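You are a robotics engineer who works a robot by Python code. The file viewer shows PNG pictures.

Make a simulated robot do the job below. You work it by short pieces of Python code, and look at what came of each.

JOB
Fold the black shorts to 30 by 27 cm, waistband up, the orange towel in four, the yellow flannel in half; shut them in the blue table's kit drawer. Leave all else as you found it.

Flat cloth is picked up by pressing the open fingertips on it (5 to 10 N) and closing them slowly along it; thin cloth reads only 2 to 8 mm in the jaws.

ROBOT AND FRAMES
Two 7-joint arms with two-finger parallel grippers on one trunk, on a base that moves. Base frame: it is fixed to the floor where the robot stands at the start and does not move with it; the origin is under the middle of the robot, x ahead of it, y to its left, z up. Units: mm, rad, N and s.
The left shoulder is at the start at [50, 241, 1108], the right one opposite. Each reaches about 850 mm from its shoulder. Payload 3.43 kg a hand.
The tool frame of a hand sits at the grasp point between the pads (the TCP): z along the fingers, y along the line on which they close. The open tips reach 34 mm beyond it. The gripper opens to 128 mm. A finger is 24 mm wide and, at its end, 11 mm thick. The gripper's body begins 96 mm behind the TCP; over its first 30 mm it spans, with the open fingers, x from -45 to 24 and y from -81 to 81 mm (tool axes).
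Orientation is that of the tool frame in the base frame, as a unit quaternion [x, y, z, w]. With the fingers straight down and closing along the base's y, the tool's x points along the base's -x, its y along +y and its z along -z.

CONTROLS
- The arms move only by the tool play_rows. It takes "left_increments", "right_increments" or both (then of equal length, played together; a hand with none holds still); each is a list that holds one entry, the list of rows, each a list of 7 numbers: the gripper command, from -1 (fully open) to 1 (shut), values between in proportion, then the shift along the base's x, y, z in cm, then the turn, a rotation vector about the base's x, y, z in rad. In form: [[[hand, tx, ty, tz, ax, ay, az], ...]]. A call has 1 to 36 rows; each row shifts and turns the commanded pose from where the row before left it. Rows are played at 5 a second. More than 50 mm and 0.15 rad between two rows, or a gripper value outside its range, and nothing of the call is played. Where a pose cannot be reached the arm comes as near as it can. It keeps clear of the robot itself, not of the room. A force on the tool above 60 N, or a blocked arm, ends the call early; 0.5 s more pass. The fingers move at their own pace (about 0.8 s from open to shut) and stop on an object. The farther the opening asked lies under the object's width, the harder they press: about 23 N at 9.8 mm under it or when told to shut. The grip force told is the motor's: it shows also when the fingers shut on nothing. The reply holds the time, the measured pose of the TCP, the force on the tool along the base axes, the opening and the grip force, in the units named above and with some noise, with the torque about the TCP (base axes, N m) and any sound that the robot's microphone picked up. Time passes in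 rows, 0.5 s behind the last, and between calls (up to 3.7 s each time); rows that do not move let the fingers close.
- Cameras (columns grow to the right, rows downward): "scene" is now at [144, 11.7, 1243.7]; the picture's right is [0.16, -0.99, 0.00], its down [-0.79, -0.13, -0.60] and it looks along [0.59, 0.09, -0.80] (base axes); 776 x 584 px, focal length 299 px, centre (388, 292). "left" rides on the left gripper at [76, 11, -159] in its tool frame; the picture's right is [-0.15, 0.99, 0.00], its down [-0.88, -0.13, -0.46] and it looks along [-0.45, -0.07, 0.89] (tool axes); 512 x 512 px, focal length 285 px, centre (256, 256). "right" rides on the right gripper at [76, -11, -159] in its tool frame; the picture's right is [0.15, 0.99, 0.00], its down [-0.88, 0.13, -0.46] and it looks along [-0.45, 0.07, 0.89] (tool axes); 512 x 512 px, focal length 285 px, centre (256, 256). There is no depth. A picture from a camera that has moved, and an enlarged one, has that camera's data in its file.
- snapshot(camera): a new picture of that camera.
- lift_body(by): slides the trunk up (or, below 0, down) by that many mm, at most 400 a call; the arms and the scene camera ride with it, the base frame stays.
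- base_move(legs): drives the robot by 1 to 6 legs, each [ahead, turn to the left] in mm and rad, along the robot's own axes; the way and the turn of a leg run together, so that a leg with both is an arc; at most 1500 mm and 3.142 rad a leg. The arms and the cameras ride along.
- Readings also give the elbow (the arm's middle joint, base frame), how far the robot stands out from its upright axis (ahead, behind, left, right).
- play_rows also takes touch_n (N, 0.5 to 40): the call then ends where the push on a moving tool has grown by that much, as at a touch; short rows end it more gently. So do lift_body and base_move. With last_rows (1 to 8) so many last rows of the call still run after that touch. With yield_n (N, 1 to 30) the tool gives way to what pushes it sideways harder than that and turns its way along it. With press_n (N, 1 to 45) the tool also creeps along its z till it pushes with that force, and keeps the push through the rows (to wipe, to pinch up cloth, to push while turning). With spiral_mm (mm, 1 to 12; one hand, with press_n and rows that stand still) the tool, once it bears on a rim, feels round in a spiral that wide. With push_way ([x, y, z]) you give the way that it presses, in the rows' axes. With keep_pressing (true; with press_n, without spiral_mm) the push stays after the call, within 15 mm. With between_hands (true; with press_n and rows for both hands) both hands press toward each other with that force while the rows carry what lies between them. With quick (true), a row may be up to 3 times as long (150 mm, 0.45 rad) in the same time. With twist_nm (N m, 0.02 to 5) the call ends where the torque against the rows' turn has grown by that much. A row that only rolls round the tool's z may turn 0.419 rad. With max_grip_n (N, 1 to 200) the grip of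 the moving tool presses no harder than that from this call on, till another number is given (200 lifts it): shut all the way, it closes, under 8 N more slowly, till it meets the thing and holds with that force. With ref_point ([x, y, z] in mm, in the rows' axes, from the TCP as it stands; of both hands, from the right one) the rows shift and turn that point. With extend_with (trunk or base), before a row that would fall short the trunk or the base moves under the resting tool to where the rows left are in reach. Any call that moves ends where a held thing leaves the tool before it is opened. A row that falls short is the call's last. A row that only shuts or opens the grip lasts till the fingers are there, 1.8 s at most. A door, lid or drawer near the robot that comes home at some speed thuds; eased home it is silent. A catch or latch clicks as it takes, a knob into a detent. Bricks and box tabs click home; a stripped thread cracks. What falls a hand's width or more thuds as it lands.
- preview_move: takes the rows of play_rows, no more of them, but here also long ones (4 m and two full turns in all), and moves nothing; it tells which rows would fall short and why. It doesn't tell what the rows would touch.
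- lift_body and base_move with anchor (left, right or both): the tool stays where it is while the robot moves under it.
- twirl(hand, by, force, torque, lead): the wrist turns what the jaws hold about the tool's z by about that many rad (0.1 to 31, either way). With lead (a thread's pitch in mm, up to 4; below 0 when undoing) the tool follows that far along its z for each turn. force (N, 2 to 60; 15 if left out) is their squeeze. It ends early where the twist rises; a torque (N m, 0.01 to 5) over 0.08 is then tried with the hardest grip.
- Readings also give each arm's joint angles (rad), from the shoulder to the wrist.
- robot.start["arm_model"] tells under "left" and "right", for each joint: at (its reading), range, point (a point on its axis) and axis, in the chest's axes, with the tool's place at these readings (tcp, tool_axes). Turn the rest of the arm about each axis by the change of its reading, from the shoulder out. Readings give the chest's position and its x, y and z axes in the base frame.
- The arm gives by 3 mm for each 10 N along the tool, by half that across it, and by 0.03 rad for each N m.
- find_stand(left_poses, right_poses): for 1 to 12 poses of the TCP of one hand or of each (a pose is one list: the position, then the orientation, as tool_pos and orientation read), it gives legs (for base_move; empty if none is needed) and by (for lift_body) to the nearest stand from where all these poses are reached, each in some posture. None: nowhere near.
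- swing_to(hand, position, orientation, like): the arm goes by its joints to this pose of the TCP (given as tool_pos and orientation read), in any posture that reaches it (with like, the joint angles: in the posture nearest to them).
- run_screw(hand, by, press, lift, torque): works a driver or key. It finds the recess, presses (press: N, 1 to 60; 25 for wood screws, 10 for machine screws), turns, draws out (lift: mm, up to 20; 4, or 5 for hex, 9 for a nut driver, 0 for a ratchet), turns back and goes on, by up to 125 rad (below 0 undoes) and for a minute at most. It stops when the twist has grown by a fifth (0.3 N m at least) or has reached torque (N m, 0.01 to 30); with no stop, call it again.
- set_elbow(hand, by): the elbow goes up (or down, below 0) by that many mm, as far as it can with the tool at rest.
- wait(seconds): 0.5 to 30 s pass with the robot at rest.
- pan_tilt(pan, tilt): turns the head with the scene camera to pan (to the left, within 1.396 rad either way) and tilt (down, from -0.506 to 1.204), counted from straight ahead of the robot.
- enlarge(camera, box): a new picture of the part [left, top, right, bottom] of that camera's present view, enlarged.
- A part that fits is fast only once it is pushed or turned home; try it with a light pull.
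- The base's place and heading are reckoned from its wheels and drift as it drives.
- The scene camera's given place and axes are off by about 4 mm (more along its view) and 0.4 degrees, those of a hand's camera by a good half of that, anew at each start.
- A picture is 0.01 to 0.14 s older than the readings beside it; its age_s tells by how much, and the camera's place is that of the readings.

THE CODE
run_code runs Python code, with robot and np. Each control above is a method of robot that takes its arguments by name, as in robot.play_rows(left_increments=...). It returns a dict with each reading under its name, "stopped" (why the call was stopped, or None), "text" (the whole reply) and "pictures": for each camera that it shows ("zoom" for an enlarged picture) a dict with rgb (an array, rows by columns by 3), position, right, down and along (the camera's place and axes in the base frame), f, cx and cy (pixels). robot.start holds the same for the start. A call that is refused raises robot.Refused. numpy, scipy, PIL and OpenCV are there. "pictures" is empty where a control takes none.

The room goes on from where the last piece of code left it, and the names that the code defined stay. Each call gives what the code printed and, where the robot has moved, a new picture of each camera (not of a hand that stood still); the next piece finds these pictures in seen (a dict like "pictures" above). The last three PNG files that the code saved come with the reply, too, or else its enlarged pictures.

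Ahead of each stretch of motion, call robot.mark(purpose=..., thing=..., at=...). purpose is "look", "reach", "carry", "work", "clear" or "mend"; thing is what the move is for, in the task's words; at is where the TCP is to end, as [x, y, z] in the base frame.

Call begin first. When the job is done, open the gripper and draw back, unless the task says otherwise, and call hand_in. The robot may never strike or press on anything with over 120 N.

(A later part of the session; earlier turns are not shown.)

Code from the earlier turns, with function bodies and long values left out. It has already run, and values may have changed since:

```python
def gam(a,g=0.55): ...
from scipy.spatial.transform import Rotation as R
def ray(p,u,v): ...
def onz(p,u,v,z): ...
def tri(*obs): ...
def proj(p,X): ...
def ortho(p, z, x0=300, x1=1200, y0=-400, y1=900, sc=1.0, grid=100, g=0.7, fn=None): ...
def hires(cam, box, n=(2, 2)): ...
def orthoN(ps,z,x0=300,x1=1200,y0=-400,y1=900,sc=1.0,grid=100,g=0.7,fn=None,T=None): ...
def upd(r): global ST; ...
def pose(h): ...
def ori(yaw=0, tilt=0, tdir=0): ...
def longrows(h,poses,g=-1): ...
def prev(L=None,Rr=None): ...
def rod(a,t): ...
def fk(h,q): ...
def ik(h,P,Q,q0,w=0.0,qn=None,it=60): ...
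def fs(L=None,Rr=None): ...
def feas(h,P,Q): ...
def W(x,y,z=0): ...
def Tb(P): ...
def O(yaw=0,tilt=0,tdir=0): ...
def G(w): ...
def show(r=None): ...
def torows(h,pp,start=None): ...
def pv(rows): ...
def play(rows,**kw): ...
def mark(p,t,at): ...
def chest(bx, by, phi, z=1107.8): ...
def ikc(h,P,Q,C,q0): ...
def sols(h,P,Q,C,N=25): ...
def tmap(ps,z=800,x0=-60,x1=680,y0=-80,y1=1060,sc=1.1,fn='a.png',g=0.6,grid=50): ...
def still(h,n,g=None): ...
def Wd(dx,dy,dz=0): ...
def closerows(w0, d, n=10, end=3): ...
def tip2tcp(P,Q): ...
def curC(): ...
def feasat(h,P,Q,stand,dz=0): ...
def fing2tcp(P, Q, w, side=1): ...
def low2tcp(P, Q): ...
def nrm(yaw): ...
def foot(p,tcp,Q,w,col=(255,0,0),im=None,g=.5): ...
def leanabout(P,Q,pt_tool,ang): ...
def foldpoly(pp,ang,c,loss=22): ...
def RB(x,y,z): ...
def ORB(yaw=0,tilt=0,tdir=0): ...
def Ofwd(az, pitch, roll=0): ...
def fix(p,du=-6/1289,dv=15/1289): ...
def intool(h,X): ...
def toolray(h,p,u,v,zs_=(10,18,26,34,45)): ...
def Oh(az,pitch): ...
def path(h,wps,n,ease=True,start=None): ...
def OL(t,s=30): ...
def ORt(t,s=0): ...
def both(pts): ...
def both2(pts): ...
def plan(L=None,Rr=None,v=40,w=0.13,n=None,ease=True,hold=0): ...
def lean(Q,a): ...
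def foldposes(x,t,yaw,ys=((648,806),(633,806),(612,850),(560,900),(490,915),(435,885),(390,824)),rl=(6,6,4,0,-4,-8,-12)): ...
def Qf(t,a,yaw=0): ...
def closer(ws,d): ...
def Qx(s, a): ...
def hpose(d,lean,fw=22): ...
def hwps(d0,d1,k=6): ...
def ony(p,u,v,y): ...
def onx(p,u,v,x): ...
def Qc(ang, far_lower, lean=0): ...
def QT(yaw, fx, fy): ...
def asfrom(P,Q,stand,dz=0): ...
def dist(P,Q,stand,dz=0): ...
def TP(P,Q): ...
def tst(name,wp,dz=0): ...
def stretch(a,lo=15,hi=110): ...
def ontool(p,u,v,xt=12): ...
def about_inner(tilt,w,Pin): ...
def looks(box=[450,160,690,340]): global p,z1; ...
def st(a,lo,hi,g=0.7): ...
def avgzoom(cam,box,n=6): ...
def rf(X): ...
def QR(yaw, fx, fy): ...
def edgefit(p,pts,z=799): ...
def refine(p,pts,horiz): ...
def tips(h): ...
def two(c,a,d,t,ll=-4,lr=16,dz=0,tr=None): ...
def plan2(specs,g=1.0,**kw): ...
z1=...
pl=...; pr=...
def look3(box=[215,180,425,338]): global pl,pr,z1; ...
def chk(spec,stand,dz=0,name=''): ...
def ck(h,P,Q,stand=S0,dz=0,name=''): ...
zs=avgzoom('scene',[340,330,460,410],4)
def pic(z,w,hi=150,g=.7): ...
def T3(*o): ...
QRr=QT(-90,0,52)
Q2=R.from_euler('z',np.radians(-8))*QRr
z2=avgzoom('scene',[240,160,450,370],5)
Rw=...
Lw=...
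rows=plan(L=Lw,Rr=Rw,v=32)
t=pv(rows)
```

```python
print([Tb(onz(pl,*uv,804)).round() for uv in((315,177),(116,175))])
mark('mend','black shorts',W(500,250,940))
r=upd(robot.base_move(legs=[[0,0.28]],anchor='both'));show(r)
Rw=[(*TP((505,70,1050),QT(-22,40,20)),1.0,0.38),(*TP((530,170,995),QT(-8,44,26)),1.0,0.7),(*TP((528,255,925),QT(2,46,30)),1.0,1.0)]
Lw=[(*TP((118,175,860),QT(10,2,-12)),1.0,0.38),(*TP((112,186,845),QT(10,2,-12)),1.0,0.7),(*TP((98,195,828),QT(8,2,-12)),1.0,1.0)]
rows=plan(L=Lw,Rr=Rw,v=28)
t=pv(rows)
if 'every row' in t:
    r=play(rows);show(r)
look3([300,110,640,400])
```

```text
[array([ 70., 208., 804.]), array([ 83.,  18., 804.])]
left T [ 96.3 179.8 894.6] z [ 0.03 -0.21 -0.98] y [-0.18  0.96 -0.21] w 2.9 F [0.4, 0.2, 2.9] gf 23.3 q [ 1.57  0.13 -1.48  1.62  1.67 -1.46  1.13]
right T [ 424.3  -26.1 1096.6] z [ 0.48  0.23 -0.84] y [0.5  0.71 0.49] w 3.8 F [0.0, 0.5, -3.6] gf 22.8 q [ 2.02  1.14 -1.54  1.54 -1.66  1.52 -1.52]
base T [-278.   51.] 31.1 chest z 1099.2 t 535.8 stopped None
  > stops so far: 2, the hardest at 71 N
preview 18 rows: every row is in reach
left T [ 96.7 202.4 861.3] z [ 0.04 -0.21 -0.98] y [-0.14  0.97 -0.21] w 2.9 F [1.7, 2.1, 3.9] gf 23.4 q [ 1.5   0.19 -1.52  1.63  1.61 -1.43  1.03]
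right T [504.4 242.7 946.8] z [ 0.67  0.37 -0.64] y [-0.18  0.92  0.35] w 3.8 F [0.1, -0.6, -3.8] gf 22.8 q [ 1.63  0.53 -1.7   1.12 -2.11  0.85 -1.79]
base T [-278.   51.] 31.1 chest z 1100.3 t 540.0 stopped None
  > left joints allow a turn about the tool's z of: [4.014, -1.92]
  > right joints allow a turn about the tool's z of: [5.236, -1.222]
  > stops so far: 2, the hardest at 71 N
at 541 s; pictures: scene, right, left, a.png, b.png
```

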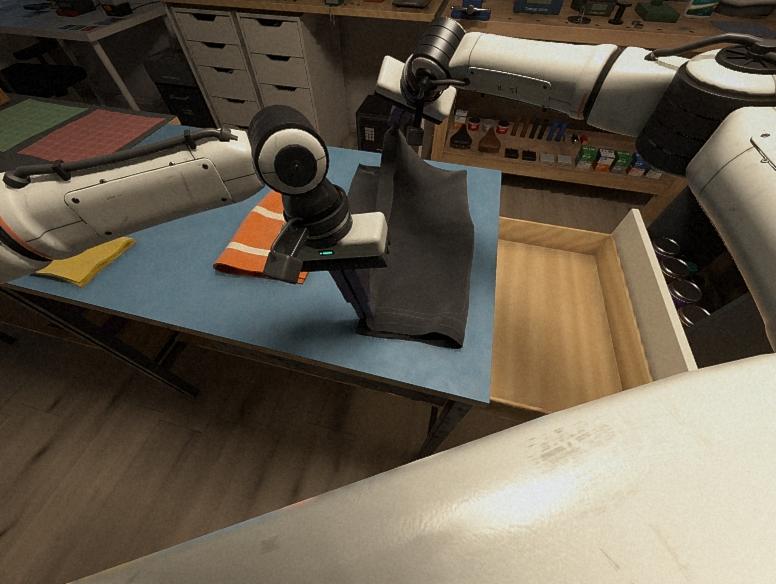

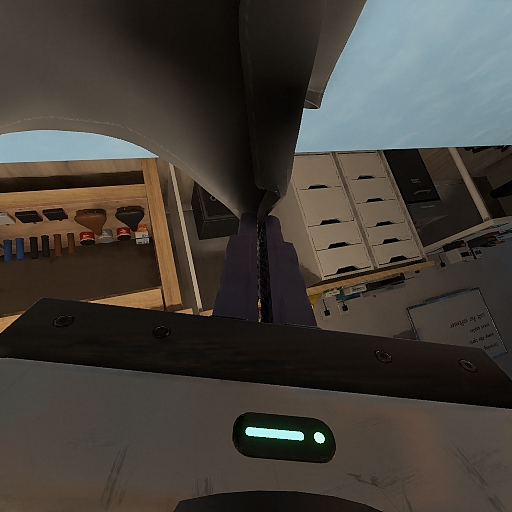

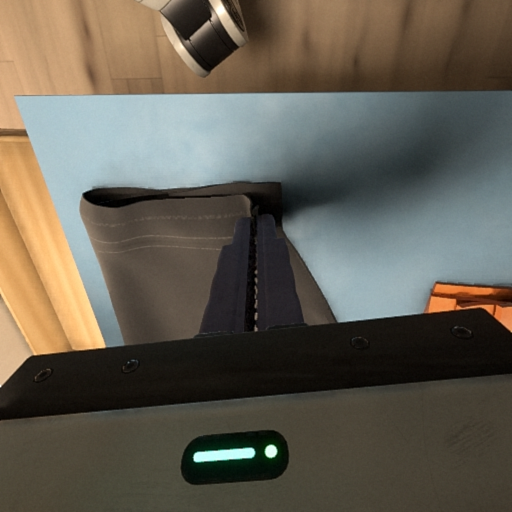

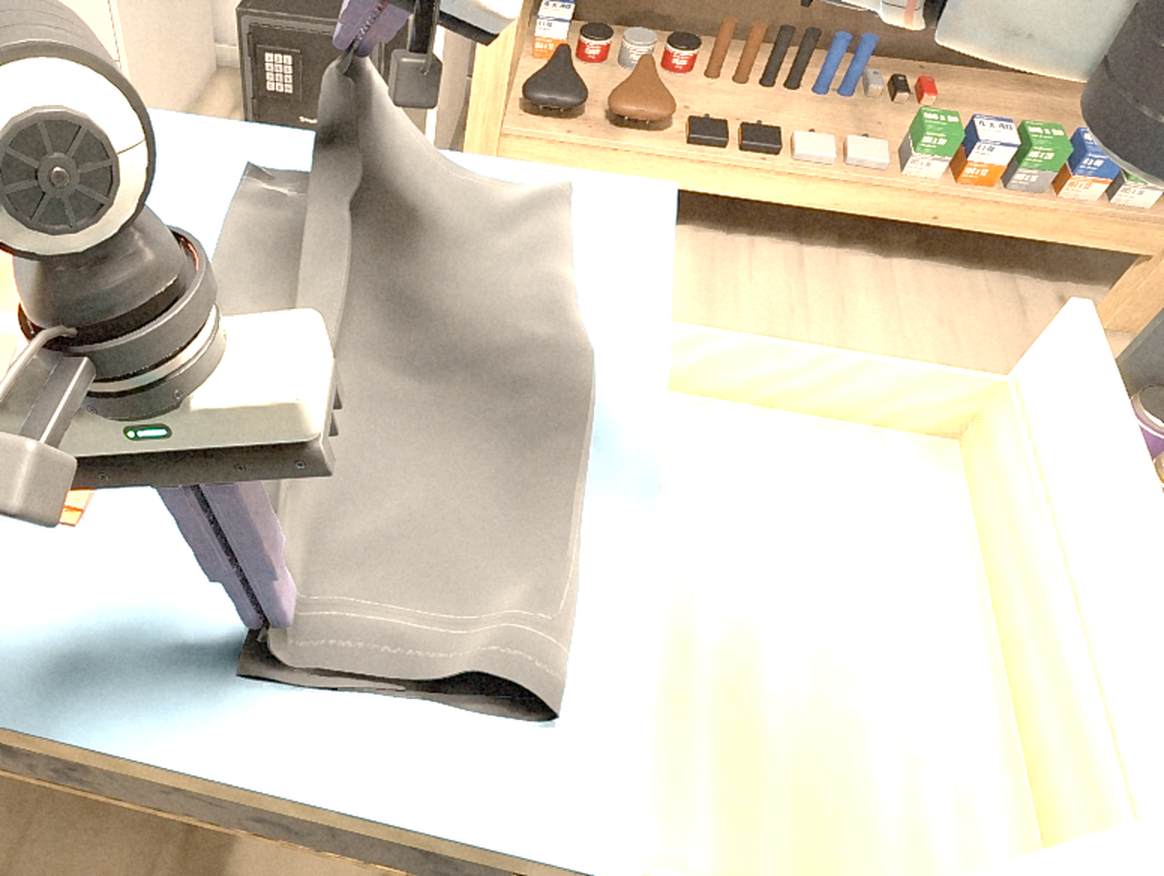

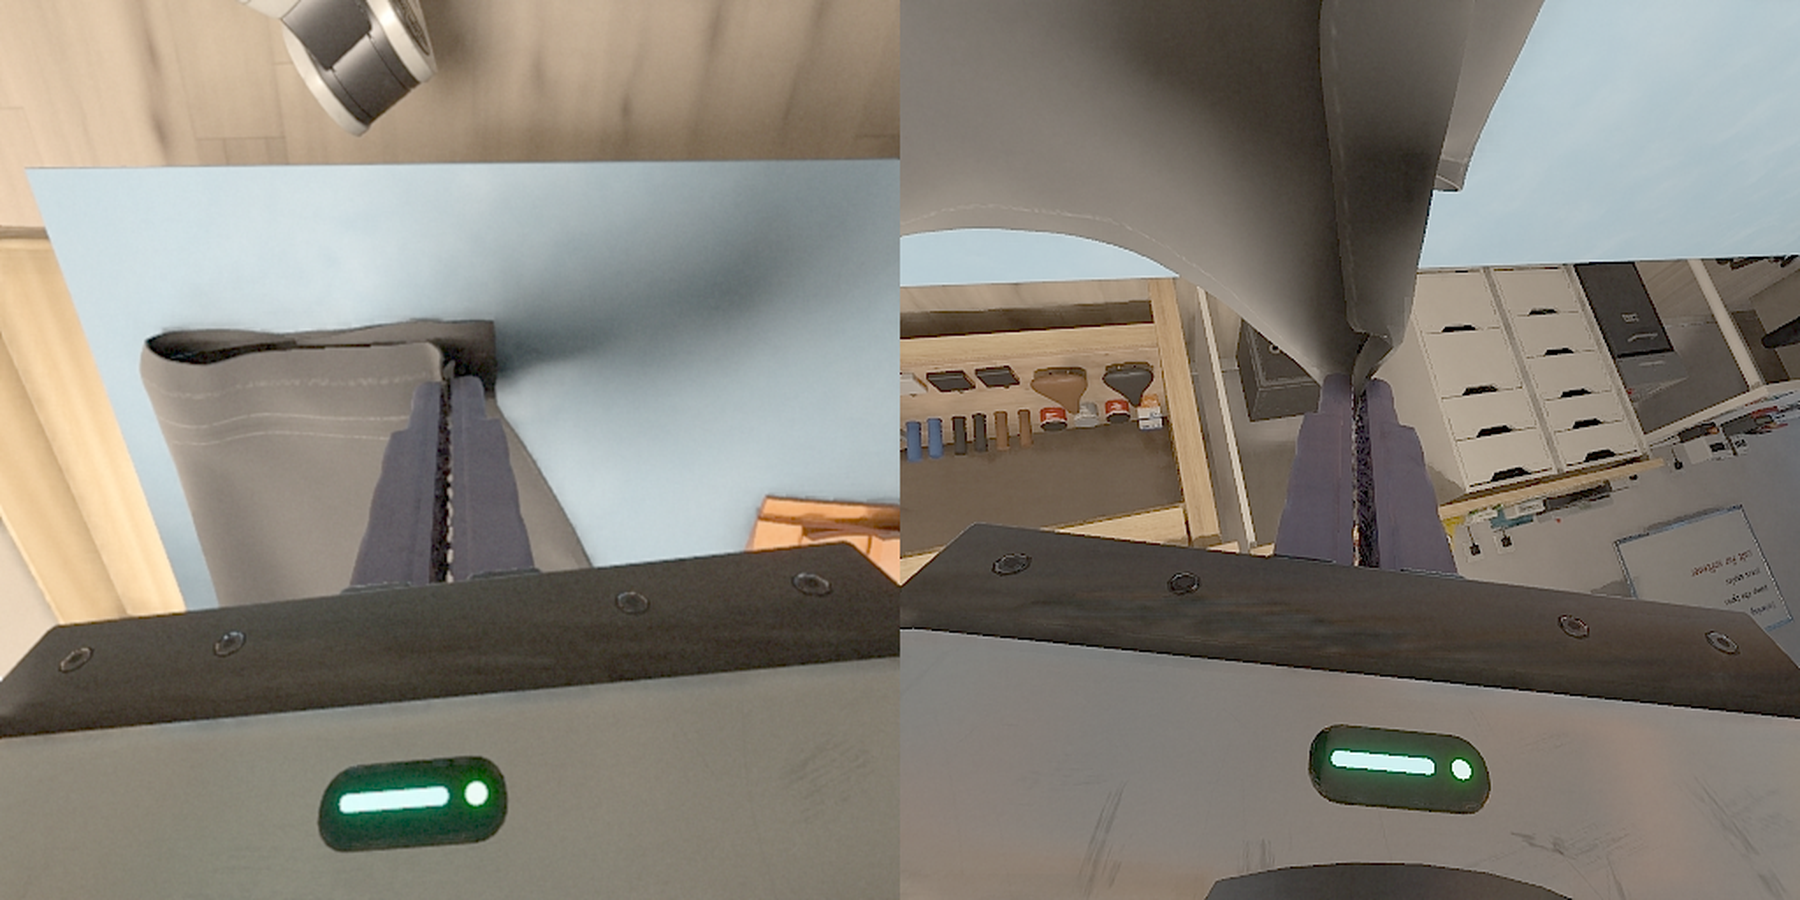

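```python
print('A hem corner',Tb(onz(pr,320,108,805)).round(),'A waist corner',Tb(onz(pl,281,182,804)).round(),'fold',Tb(onz(pl,82,193,808)).round())
mark('mend','black shorts',W(500,320,845))
Rw=[(*TP((524,305,865),QT(6,46,30)),1.0,0.6),(*TP((520,332,824),QT(8,46,28)),1.0,1.0)]
Lw=[(*TP((92,199,820),QT(6,2,-10)),1.0,0.6),(*TP((89,200,814),QT(4,2,-9)),1.0,1.0)]
rows=plan(L=Lw,Rr=Rw,v=24)
t=pv(rows)
if 'every row' in t:
    r=play(rows);show(r)
look3([280,110,560,380])
```

```text
A hem corner [536. 358. 805.] A waist corner [ 69. 210. 804.] fold [ 85.  36. 808.]
preview 7 rows: every row is in reach
left T [ 88.6 205.4 848.4] z [ 0.04 -0.15 -0.99] y [-0.07  0.99 -0.16] w 3.1 F [2.8, 2.0, 2.3] gf 22.9 q [ 1.5   0.18 -1.55  1.66  1.56 -1.44  1.01]
right T [496.6 319.1 846.1] z [ 0.67  0.35 -0.65] y [-0.24  0.94  0.25] w 3.8 F [-2.0, -1.5, -1.6] gf 23.2 q [ 1.46  0.19 -1.75  0.7  -2.17  0.7  -1.85]
base T [-278.   51.] 31.1 chest z 1100.3 t 542.7 stopped None
  > left joints allow a turn about the tool's z of: [4.014, -1.92]
  > right joints allow a turn about the tool's z of: [5.236, -1.222]
  > stops so far: 2, the hardest at 71 N
at 543 s; pictures: scene, right, left, a.png, b.png
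```

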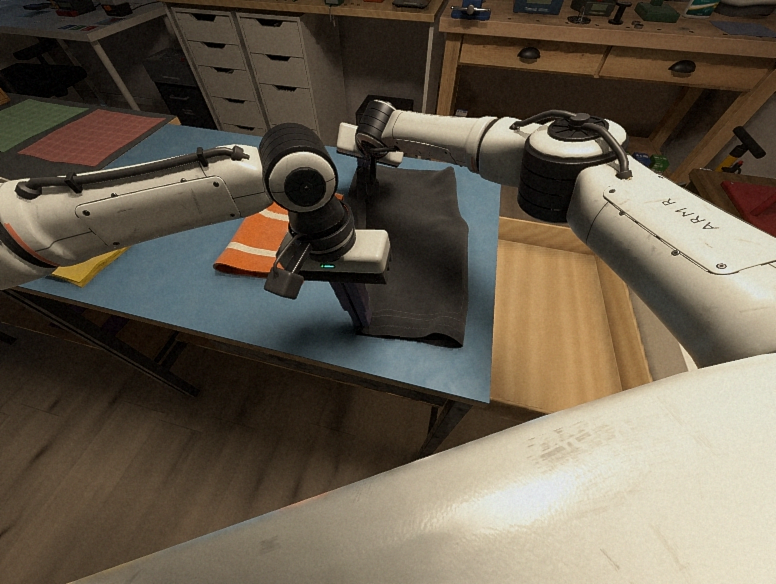

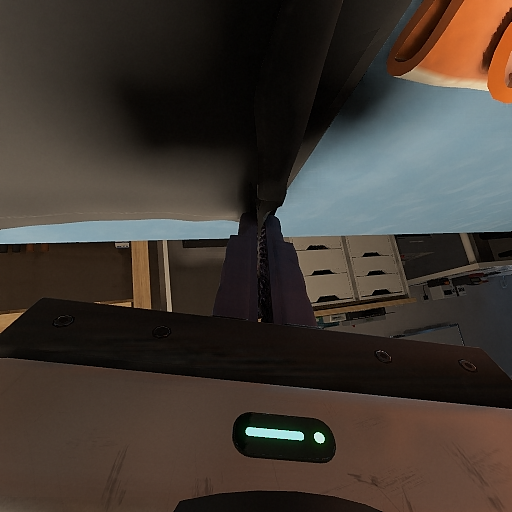

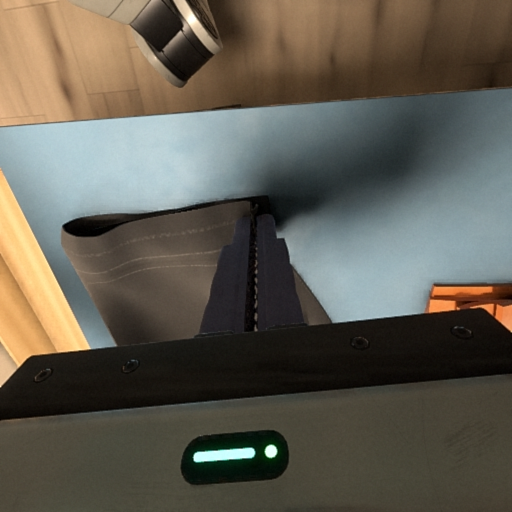

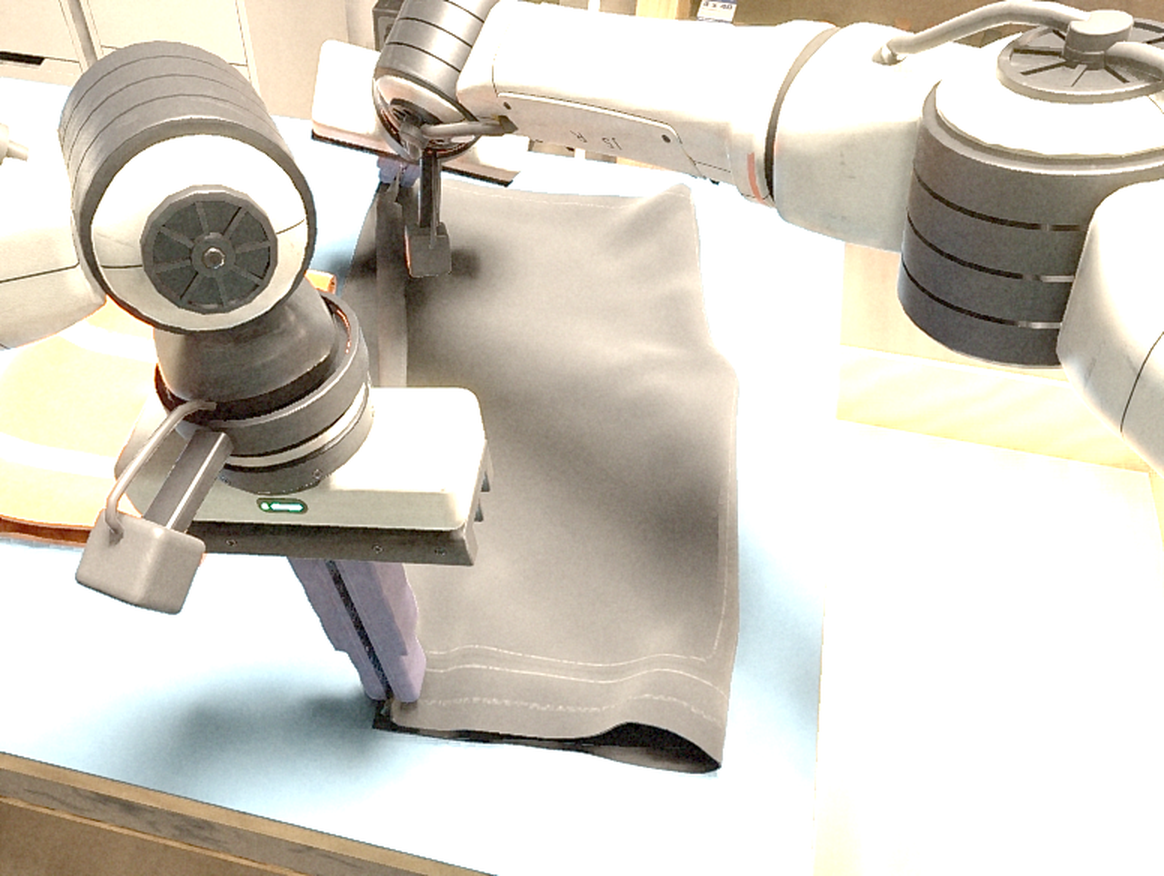

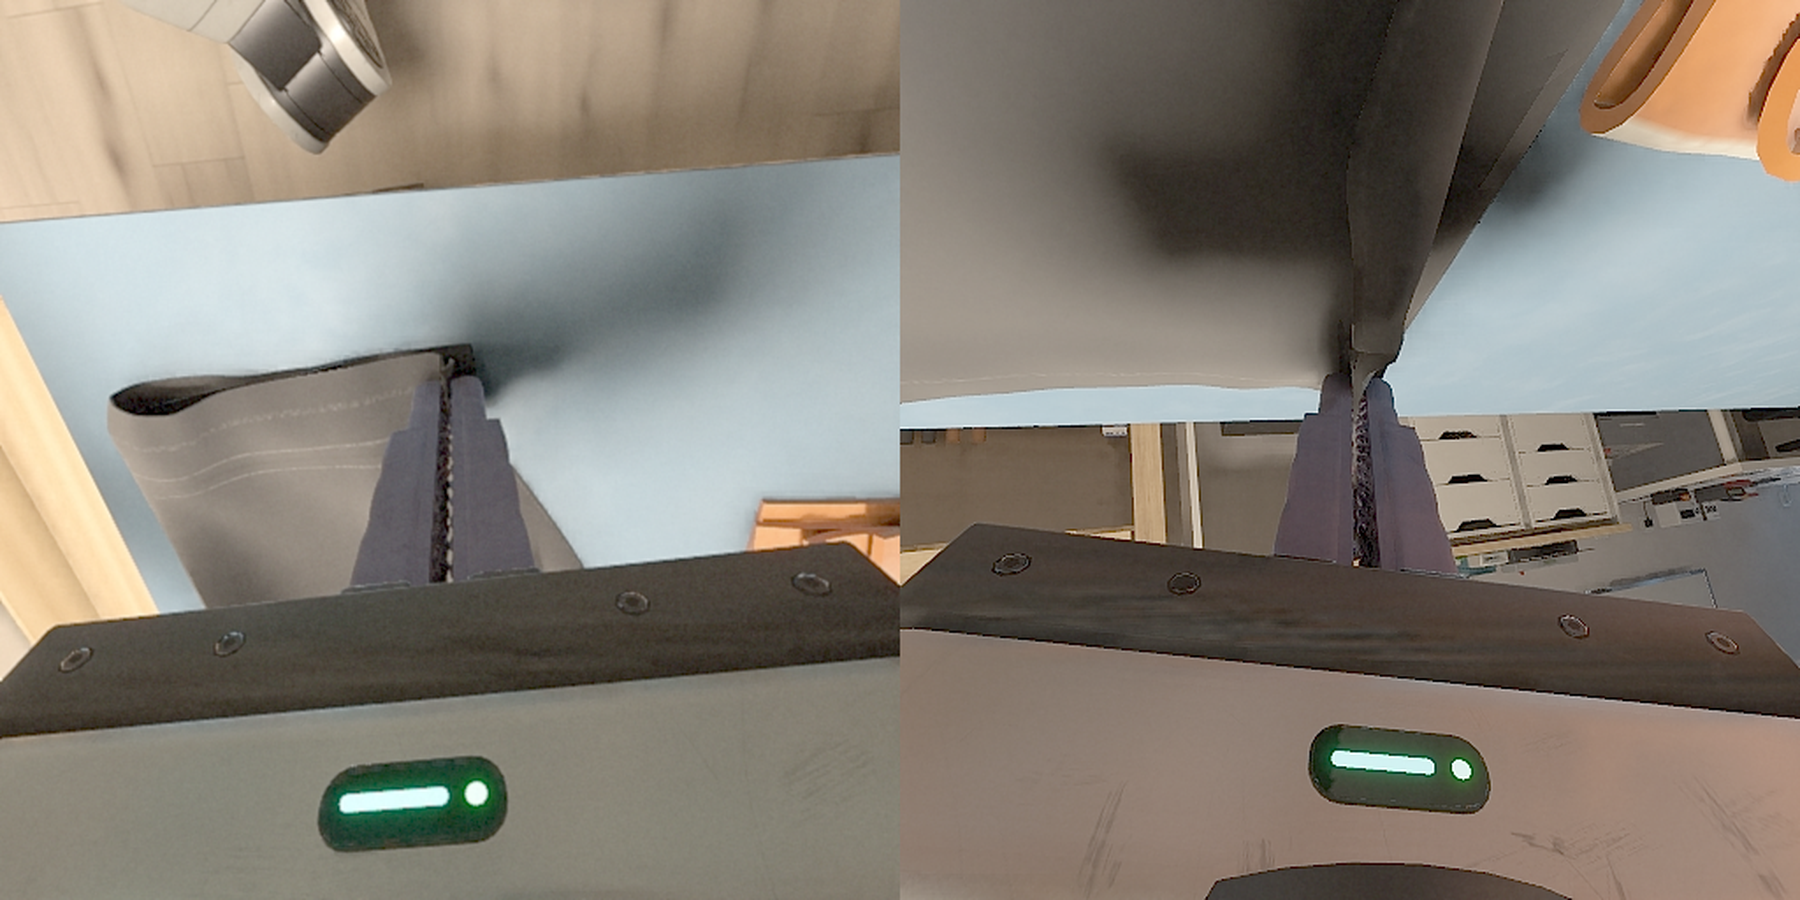

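```python
mark('mend','black shorts',W(480,350,880))
Qe=QT(8,46,28)
rows=plan(Rr=[(*TP((517,338,824),Qe),G(24),0.4),(*TP((510,366,823),Qe),G(26),1.0)],n=7)
t=pv(rows)
if 'every row' in t:
    r=play(rows)
    rows=plan(Rr=[(*TP((495,372,870),Qe),G(30)),(*TP((420,250,980),QT(-25,35,25)),G(40))],v=40);r=play(rows);show(r)
look3([280,110,560,380])
```

```text
preview 7 rows: every row is in reach
left T [ 87.9 205.6 847.7] z [ 0.03 -0.15 -0.99] y [-0.07  0.99 -0.16] w 3.1 F [-0.4, 0.9, 2.8] gf 23.4 q [ 1.5   0.18 -1.55  1.66  1.57 -1.44  1.01]
right T [ 401.8  238.  1006.6] z [ 0.54  0.36 -0.76] y [0.25 0.8  0.55] w 40.3 F [0.7, 0.6, -1.8] gf 0.1 q [ 1.74  0.62 -1.55  1.44 -1.96  1.21 -1.28]
base T [-278.   51.] 31.1 chest z 1100.3 t 546.7 stopped None
  > right joints allow a turn about the tool's z of: [4.712, -1.745]
  > stops so far: 2, the hardest at 71 N
at 547 s; pictures: scene, right, a.png, b.png
```

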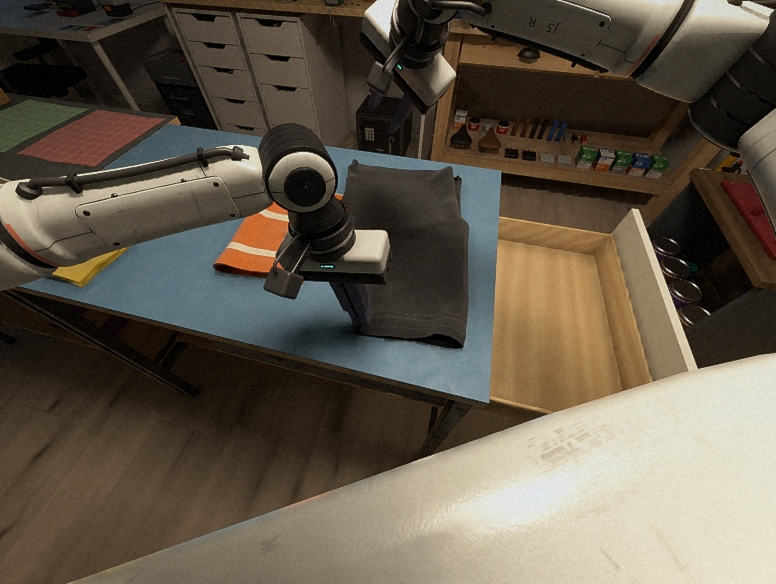

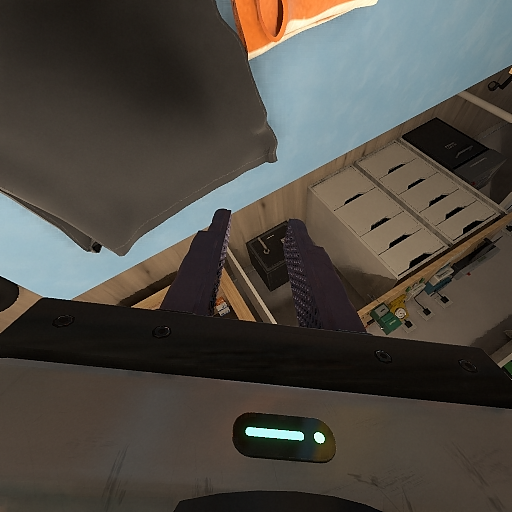

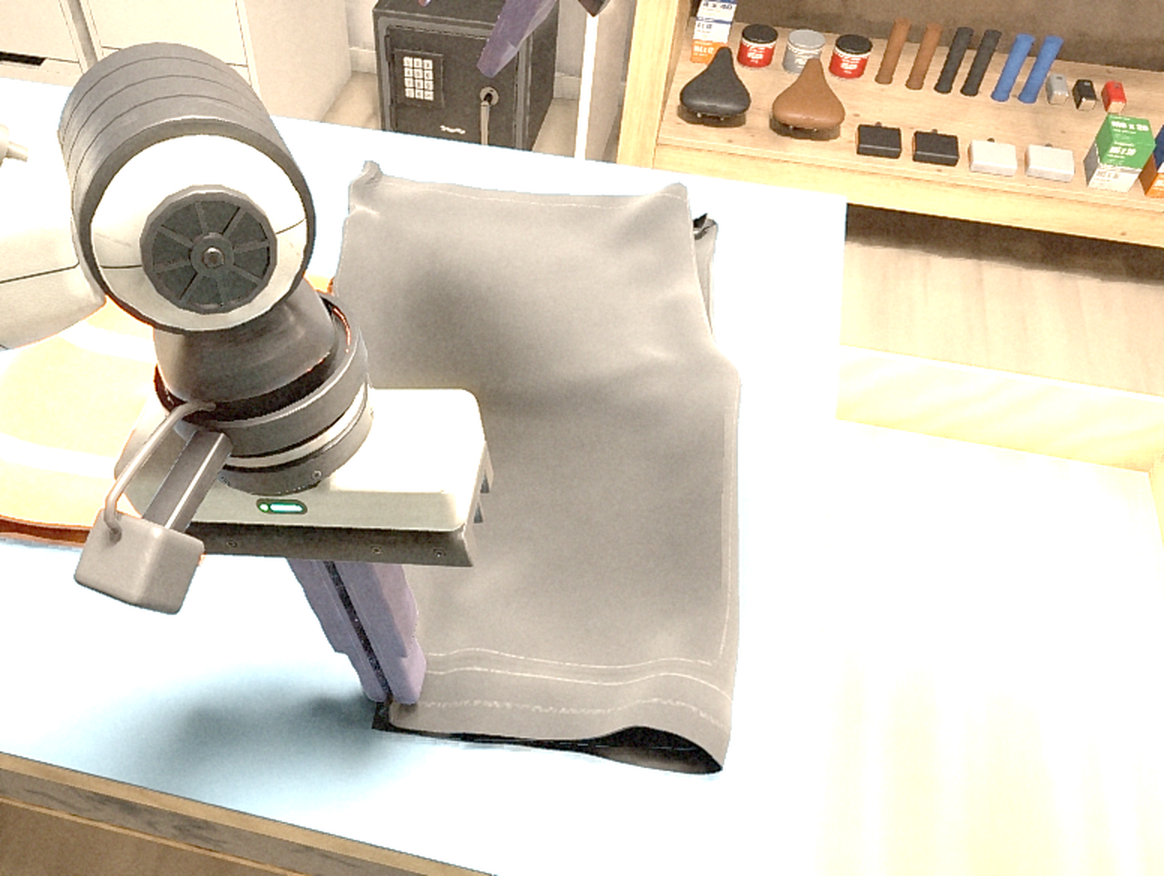

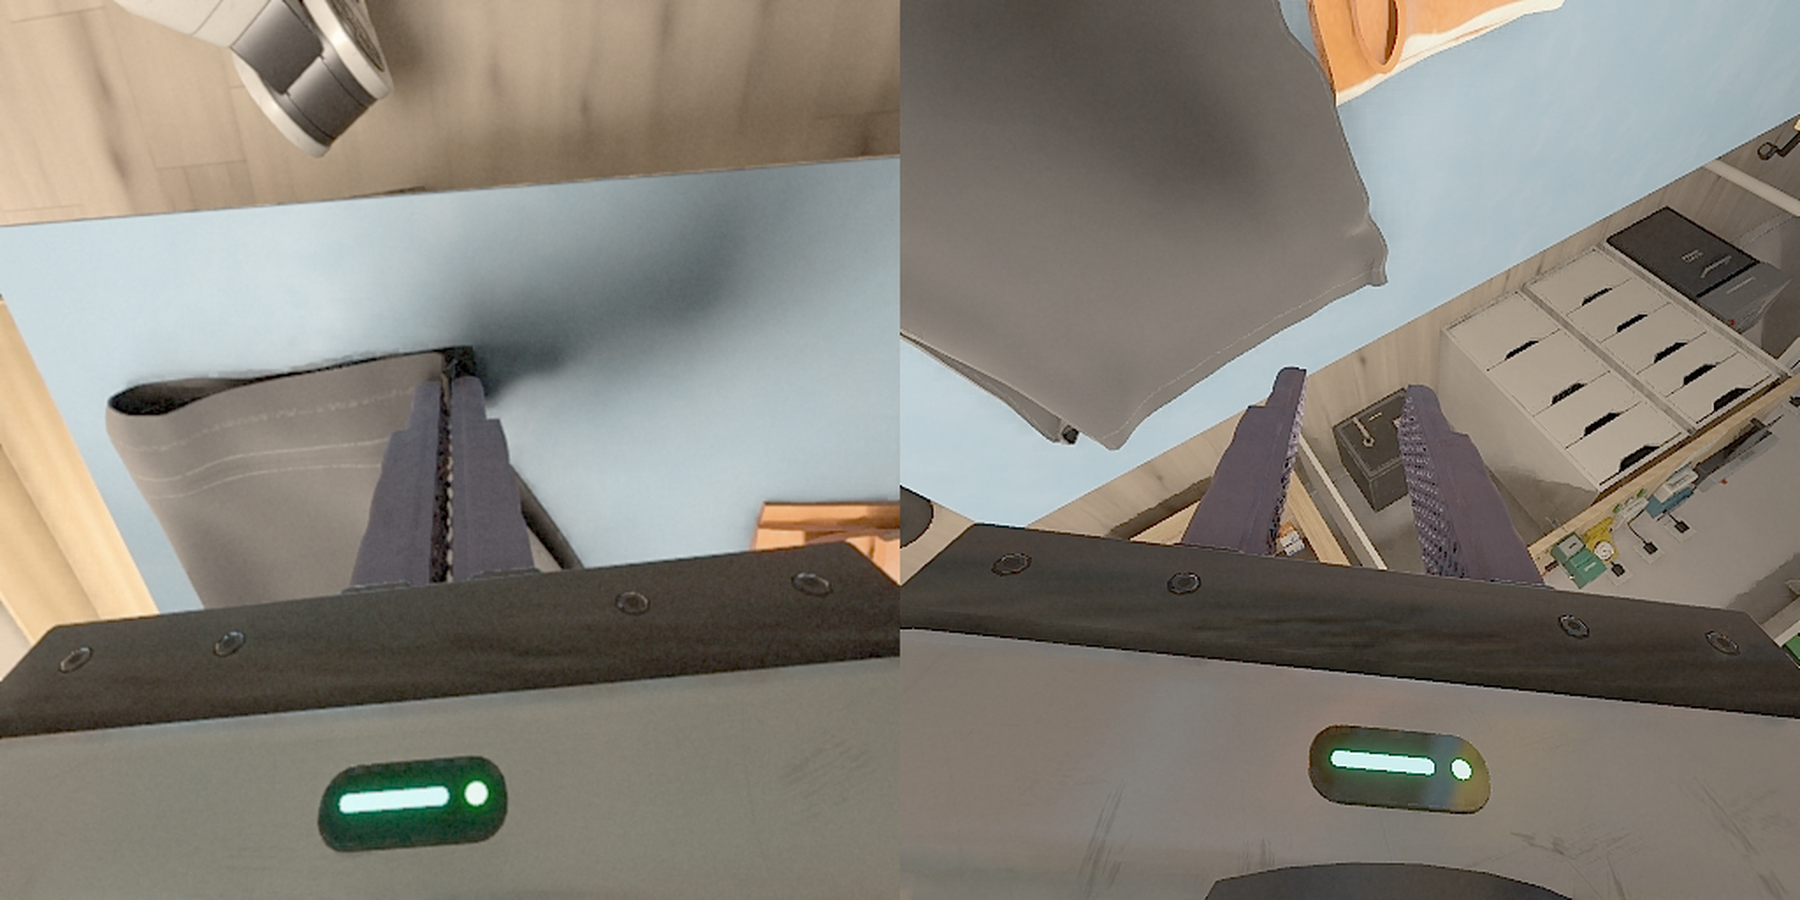

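```python
def chk(spec,stand,dz=0,name=''):
    L,Rr=spec
    l=asfrom(*L,stand,dz);r_=asfrom(*Rr,stand,dz)
    t=prev(L=[l],Rr=[r_])['text'];print(name,'->',t[:260].replace('\n',' | '))
for S in[(-278,51,10),(-278,51,16)]:
    chk(two((88,118,804),4,142,14,ll=-6,lr=10),S,0,f'{S} pinch')
    chk(two((0,100,830),4,142,-8,ll=-12,lr=20),S,0,f'{S} drag')
    chk(two((240,130,1020),4,142,15,ll=-8,lr=16),S,0,f'{S} top')
    chk(two((470,160,820),4,142,42,ll=-4,lr=18),S,0,f'{S} end')
```

```text
(-278, 51, 10) pinch -> every row is in reach
(-278, 51, 10) drag -> every row is in reach
(-278, 51, 10) top -> every row is in reach
(-278, 51, 10) end -> every row is in reach
(-278, 51, 16) pinch -> every row is in reach
(-278, 51, 16) drag -> every row is in reach
(-278, 51, 16) top -> every row is in reach
(-278, 51, 16) end -> every row is in reach
at 547 s; pictures: scene
```

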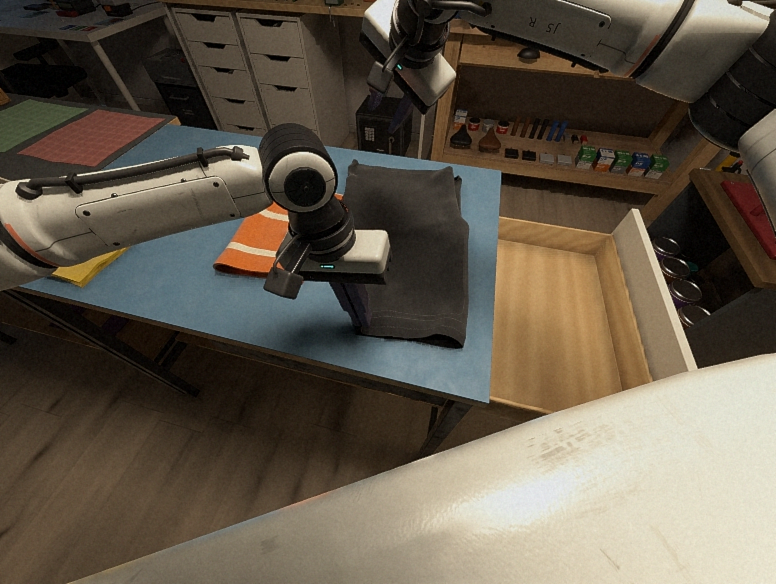

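```python
mark('clear','black shorts',W(85,210,900))
Qa=QT(4,2,-9)
rows=plan(L=[(*TP((88,204,813),Qa),1.0,0.25),(*TP((88,210,815),Qa),G(22),1.0)],n=5);r=play(rows)
rows=plan(L=[(*TP((86,216,845),Qa),G(26)),(*TP((84,210,885),QT(-25,6,-9)),G(36))],v=30);r=play(rows)
mark('reach','black shorts',W(85,118,900))
r=upd(robot.base_move(legs=[[0,-0.37]],anchor='left'))
a=two((88,118,862),4,142,14,ll=-6,lr=10)
rows=plan(L=[(*a[0],G(44))],Rr=[(*TP((220,10,930),QT(-70,20,14)),G(44)),(*a[1],G(44))],v=40)
t=pv(rows)
if 'every row' in t:
    r=play(rows);show(r)
look3([230,160,500,420])
```

```text
preview 12 rows: every row is in reach
left T [ 74.4 191.6 895. ] z [ 0.25 -0.09 -0.97] y [0.97 0.08 0.24] w 42.5 F [-0.1, 1.0, 0.8] gf 0.1 q [ 1.6   0.65 -1.5   2.26  1.41 -1.51 -0.04]
right T [ 84.8  40.6 894.5] z [ 0.23  0.18 -0.96] y [0.97 0.05 0.24] w 43.2 F [0.8, 0.7, -1.7] gf 0.2 q [ 1.64  0.61 -1.54  2.31 -1.76  1.47  0.23]
base T [-275.   49.] 9.5 chest z 1095.8 t 556.8 stopped None
  > left joints allow a turn about the tool's z of: [2.967, -3.142]
  > right joints allow a turn about the tool's z of: [2.793, -3.142]
  > stops so far: 2, the hardest at 71 N
at 557 s; pictures: scene, right, left, a.png, b.png
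```

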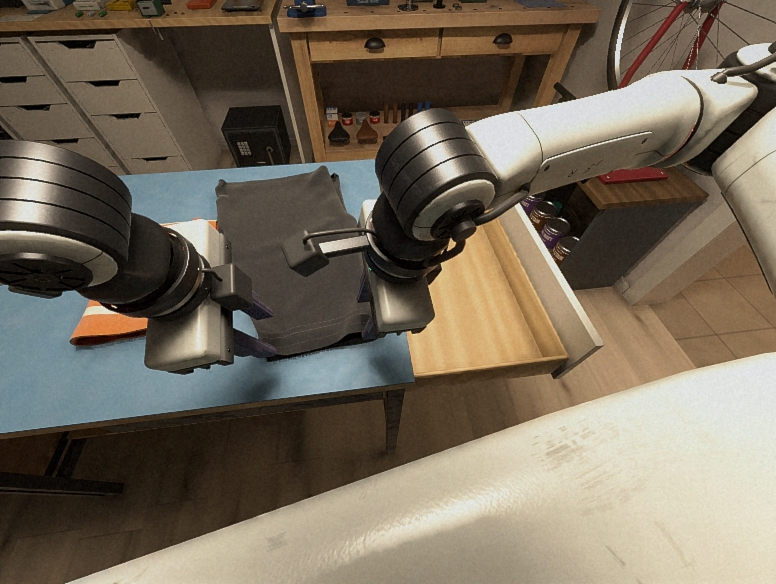

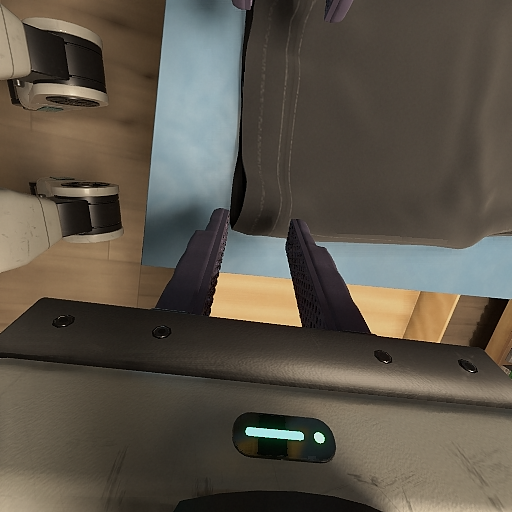

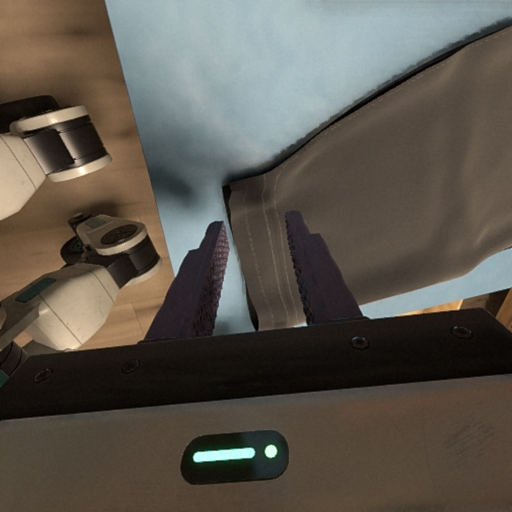

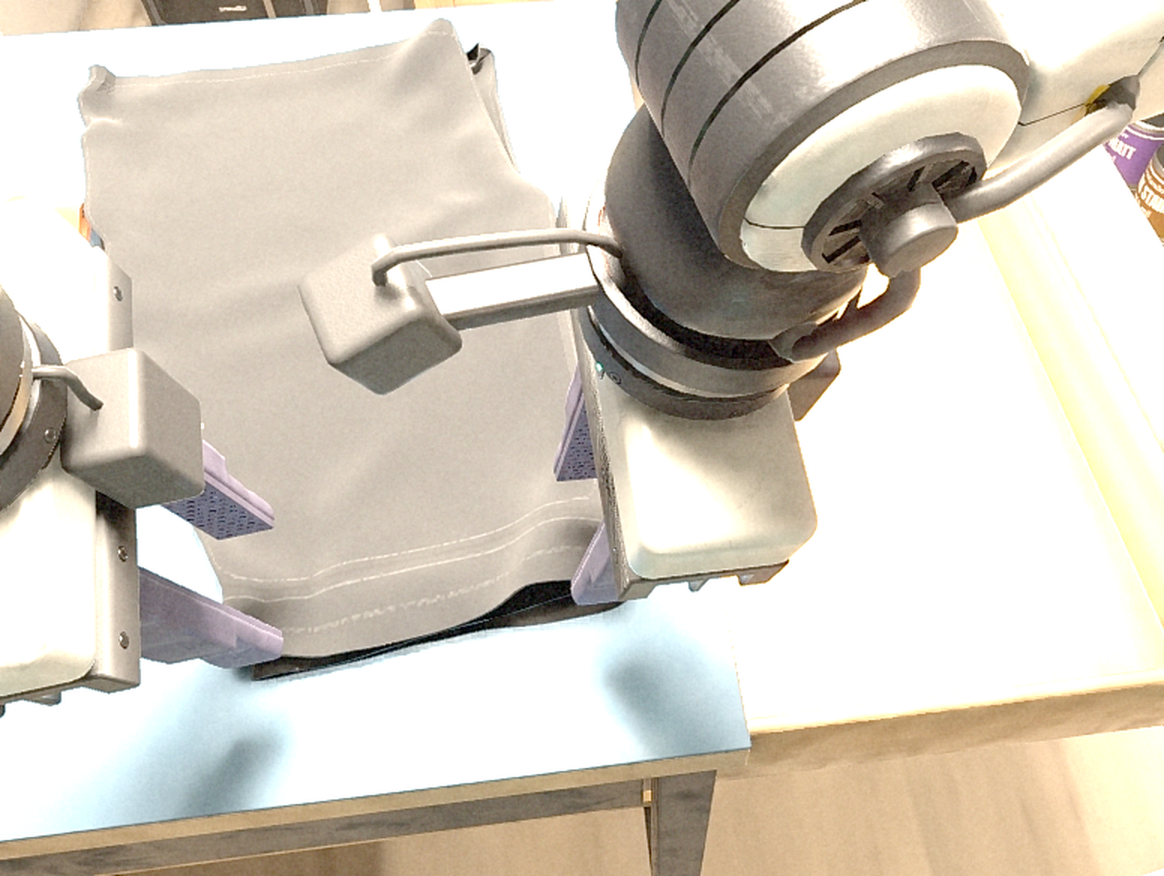

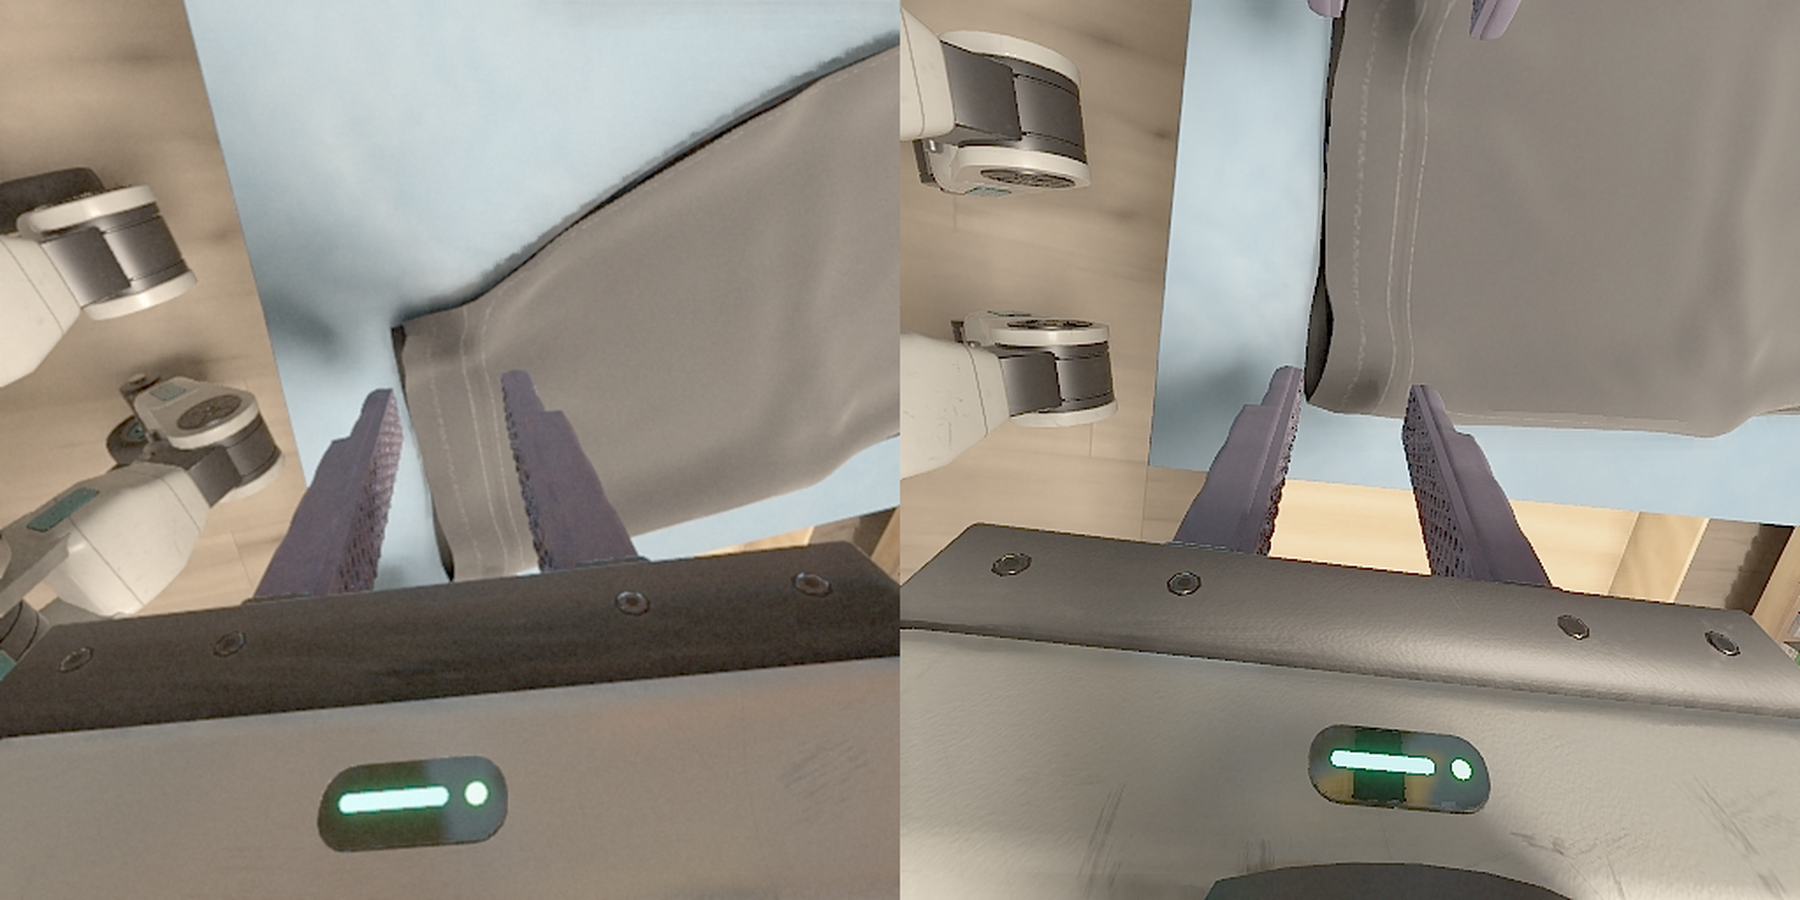

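```python
print('L waist edge',[Tb(onz(pl,*uv,802)).round()[:2] for uv in((223,186),(229,215),(246,290),(257,329))])
print('R waist edge',[Tb(onz(pr,*uv,802)).round()[:2] for uv in((232,226),(233,190),(241,120),(243,40))])
print('table edge',Tb(onz(pr,141,265,799)).round(),Tb(onz(pl,150,185,799)).round())
print('right side',[Tb(onz(pr,*uv,806)).round()[:2] for uv in((245,235),(340,241),(465,248),(505,232))])
print('left side',[Tb(onz(pl,*uv,806)).round()[:2] for uv in((272,168),(350,110),(430,62),(510,22))])
zf=fix(z1)
print('hems',[Tb(onz(zf,u*776/1164,v*776/1164,808)).round()[:2] for u,v in((92,68),(250,68),(445,20),(490,50),(85,205),(555,200))],z1['rgb'].shape)
_=tmap([zf],z=805,x0=0,x1=620,y0=-60,y1=400,sc=1.7,fn='a.png',g=0.5)
```

```text
L waist edge [array([ 70., 205.]), array([ 72., 178.]), array([80., 87.]), array([89., 25.])]
R waist edge [array([88., 35.]), array([83., 68.]), array([ 80., 125.]), array([ 71., 180.])]
table edge [ 13. -12. 799.] [ 10. 214. 799.]
right side [array([101.,  29.]), array([202.,  36.]), array([375.,  49.]), array([429.,  77.])]
left side [array([114., 216.]), array([183., 255.]), array([253., 285.]), array([323., 309.])]
hems [array([556., 362.]), array([541., 250.]), array([584., 112.]), array([540.,  80.]), array([405., 338.]), array([370.,  46.])] (584, 776, 3)
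at 557 s; pictures: a.png
```

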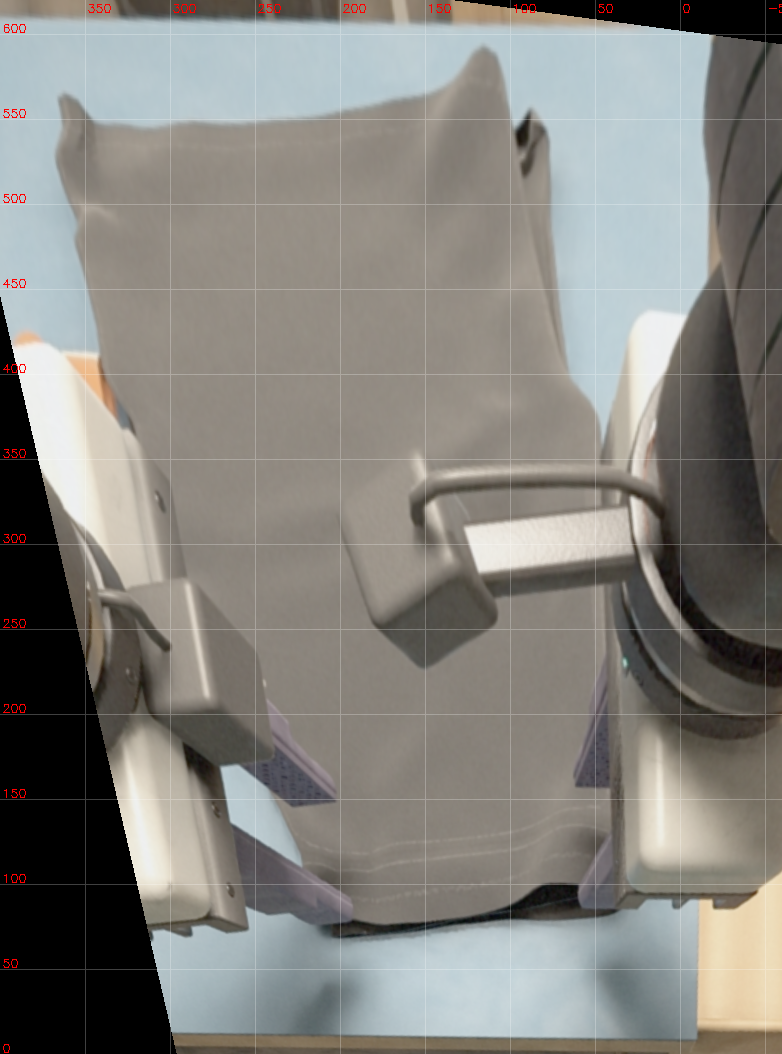

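```python
mark('mend','black shorts',W(88,120,840))
a=two((87.5,120,816),6,131,14,ll=-4,lr=7)
rows=plan(L=[(*a[0],G(44))],Rr=[(*a[1],G(44))],v=20)
t=pv(rows)
if 'every row' in t:
    r=play(rows)
    rr=[[G(44),0,0,-0.4,0,0,0]]+still('left',6,G(44))+closer([38,32,26,20,14,8],(19,2))
    r=play({'left':rr,'right':rr},press_n=8);show(r);print(tips('left'),tips('right'))
    rows=plan2([((100,121,835),6,131,12,dict(ll=-5,lr=9))],v=14);r=play(rows);show(r)
look3([230,280,450,420])
```

```text
preview 4 rows: every row is in reach
left T [ 92.7 187.9 842. ] z [ 0.26 -0.04 -0.97] y [0.96 0.11 0.25] w 3.8 F [0.2, 0.5, 9.5] gf 23.1 q [ 1.52  0.58 -1.62  2.18  1.25 -1.46 -0.01]
right T [106.7  54.2 838.5] z [ 0.22  0.14 -0.96] y [0.97 0.09 0.24] w 11.3 F [-1.4, -2.8, 8.0] gf 22.8 q [ 1.54  0.54 -1.65  2.19 -1.9   1.42  0.16]
base T [-275.   49.] 9.5 chest z 1095.8 t 561.9 stopped None
  > left joints allow a turn about the tool's z of: [2.967, -3.316]
  > right joints allow a turn about the tool's z of: [3.142, -3.316]
  > stops so far: 2, the hardest at 71 N
[[103.3, 186.7, 809.6], [99.6, 186.3, 808.7]] [[119.8, 59.6, 807.1], [108.9, 58.6, 804.4]]
left T [ 86.2 189.2 864.1] z [ 0.21 -0.06 -0.98] y [0.97 0.11 0.2 ] w 3.4 F [0.0, 1.4, 0.8] gf 23.5 q [ 1.56  0.6  -1.56  2.18  1.37 -1.48 -0.04]
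right T [101.4  49.8 864.8] z [ 0.19  0.17 -0.97] y [0.98 0.08 0.2 ] w 11.0 F [1.0, -0.3, -2.7] gf 23.1 q [ 1.57  0.58 -1.58  2.21 -1.8   1.43  0.14]
base T [-275.   49.] 9.5 chest z 1095.7 t 562.9 stopped None
  > left joints allow a turn about the tool's z of: [2.967, -3.142]
  > right joints allow a turn about the tool's z of: [2.967, -3.142]
  > stops so far: 2, the hardest at 71 N
at 563 s; pictures: scene, right, left, a.png, b.png
```

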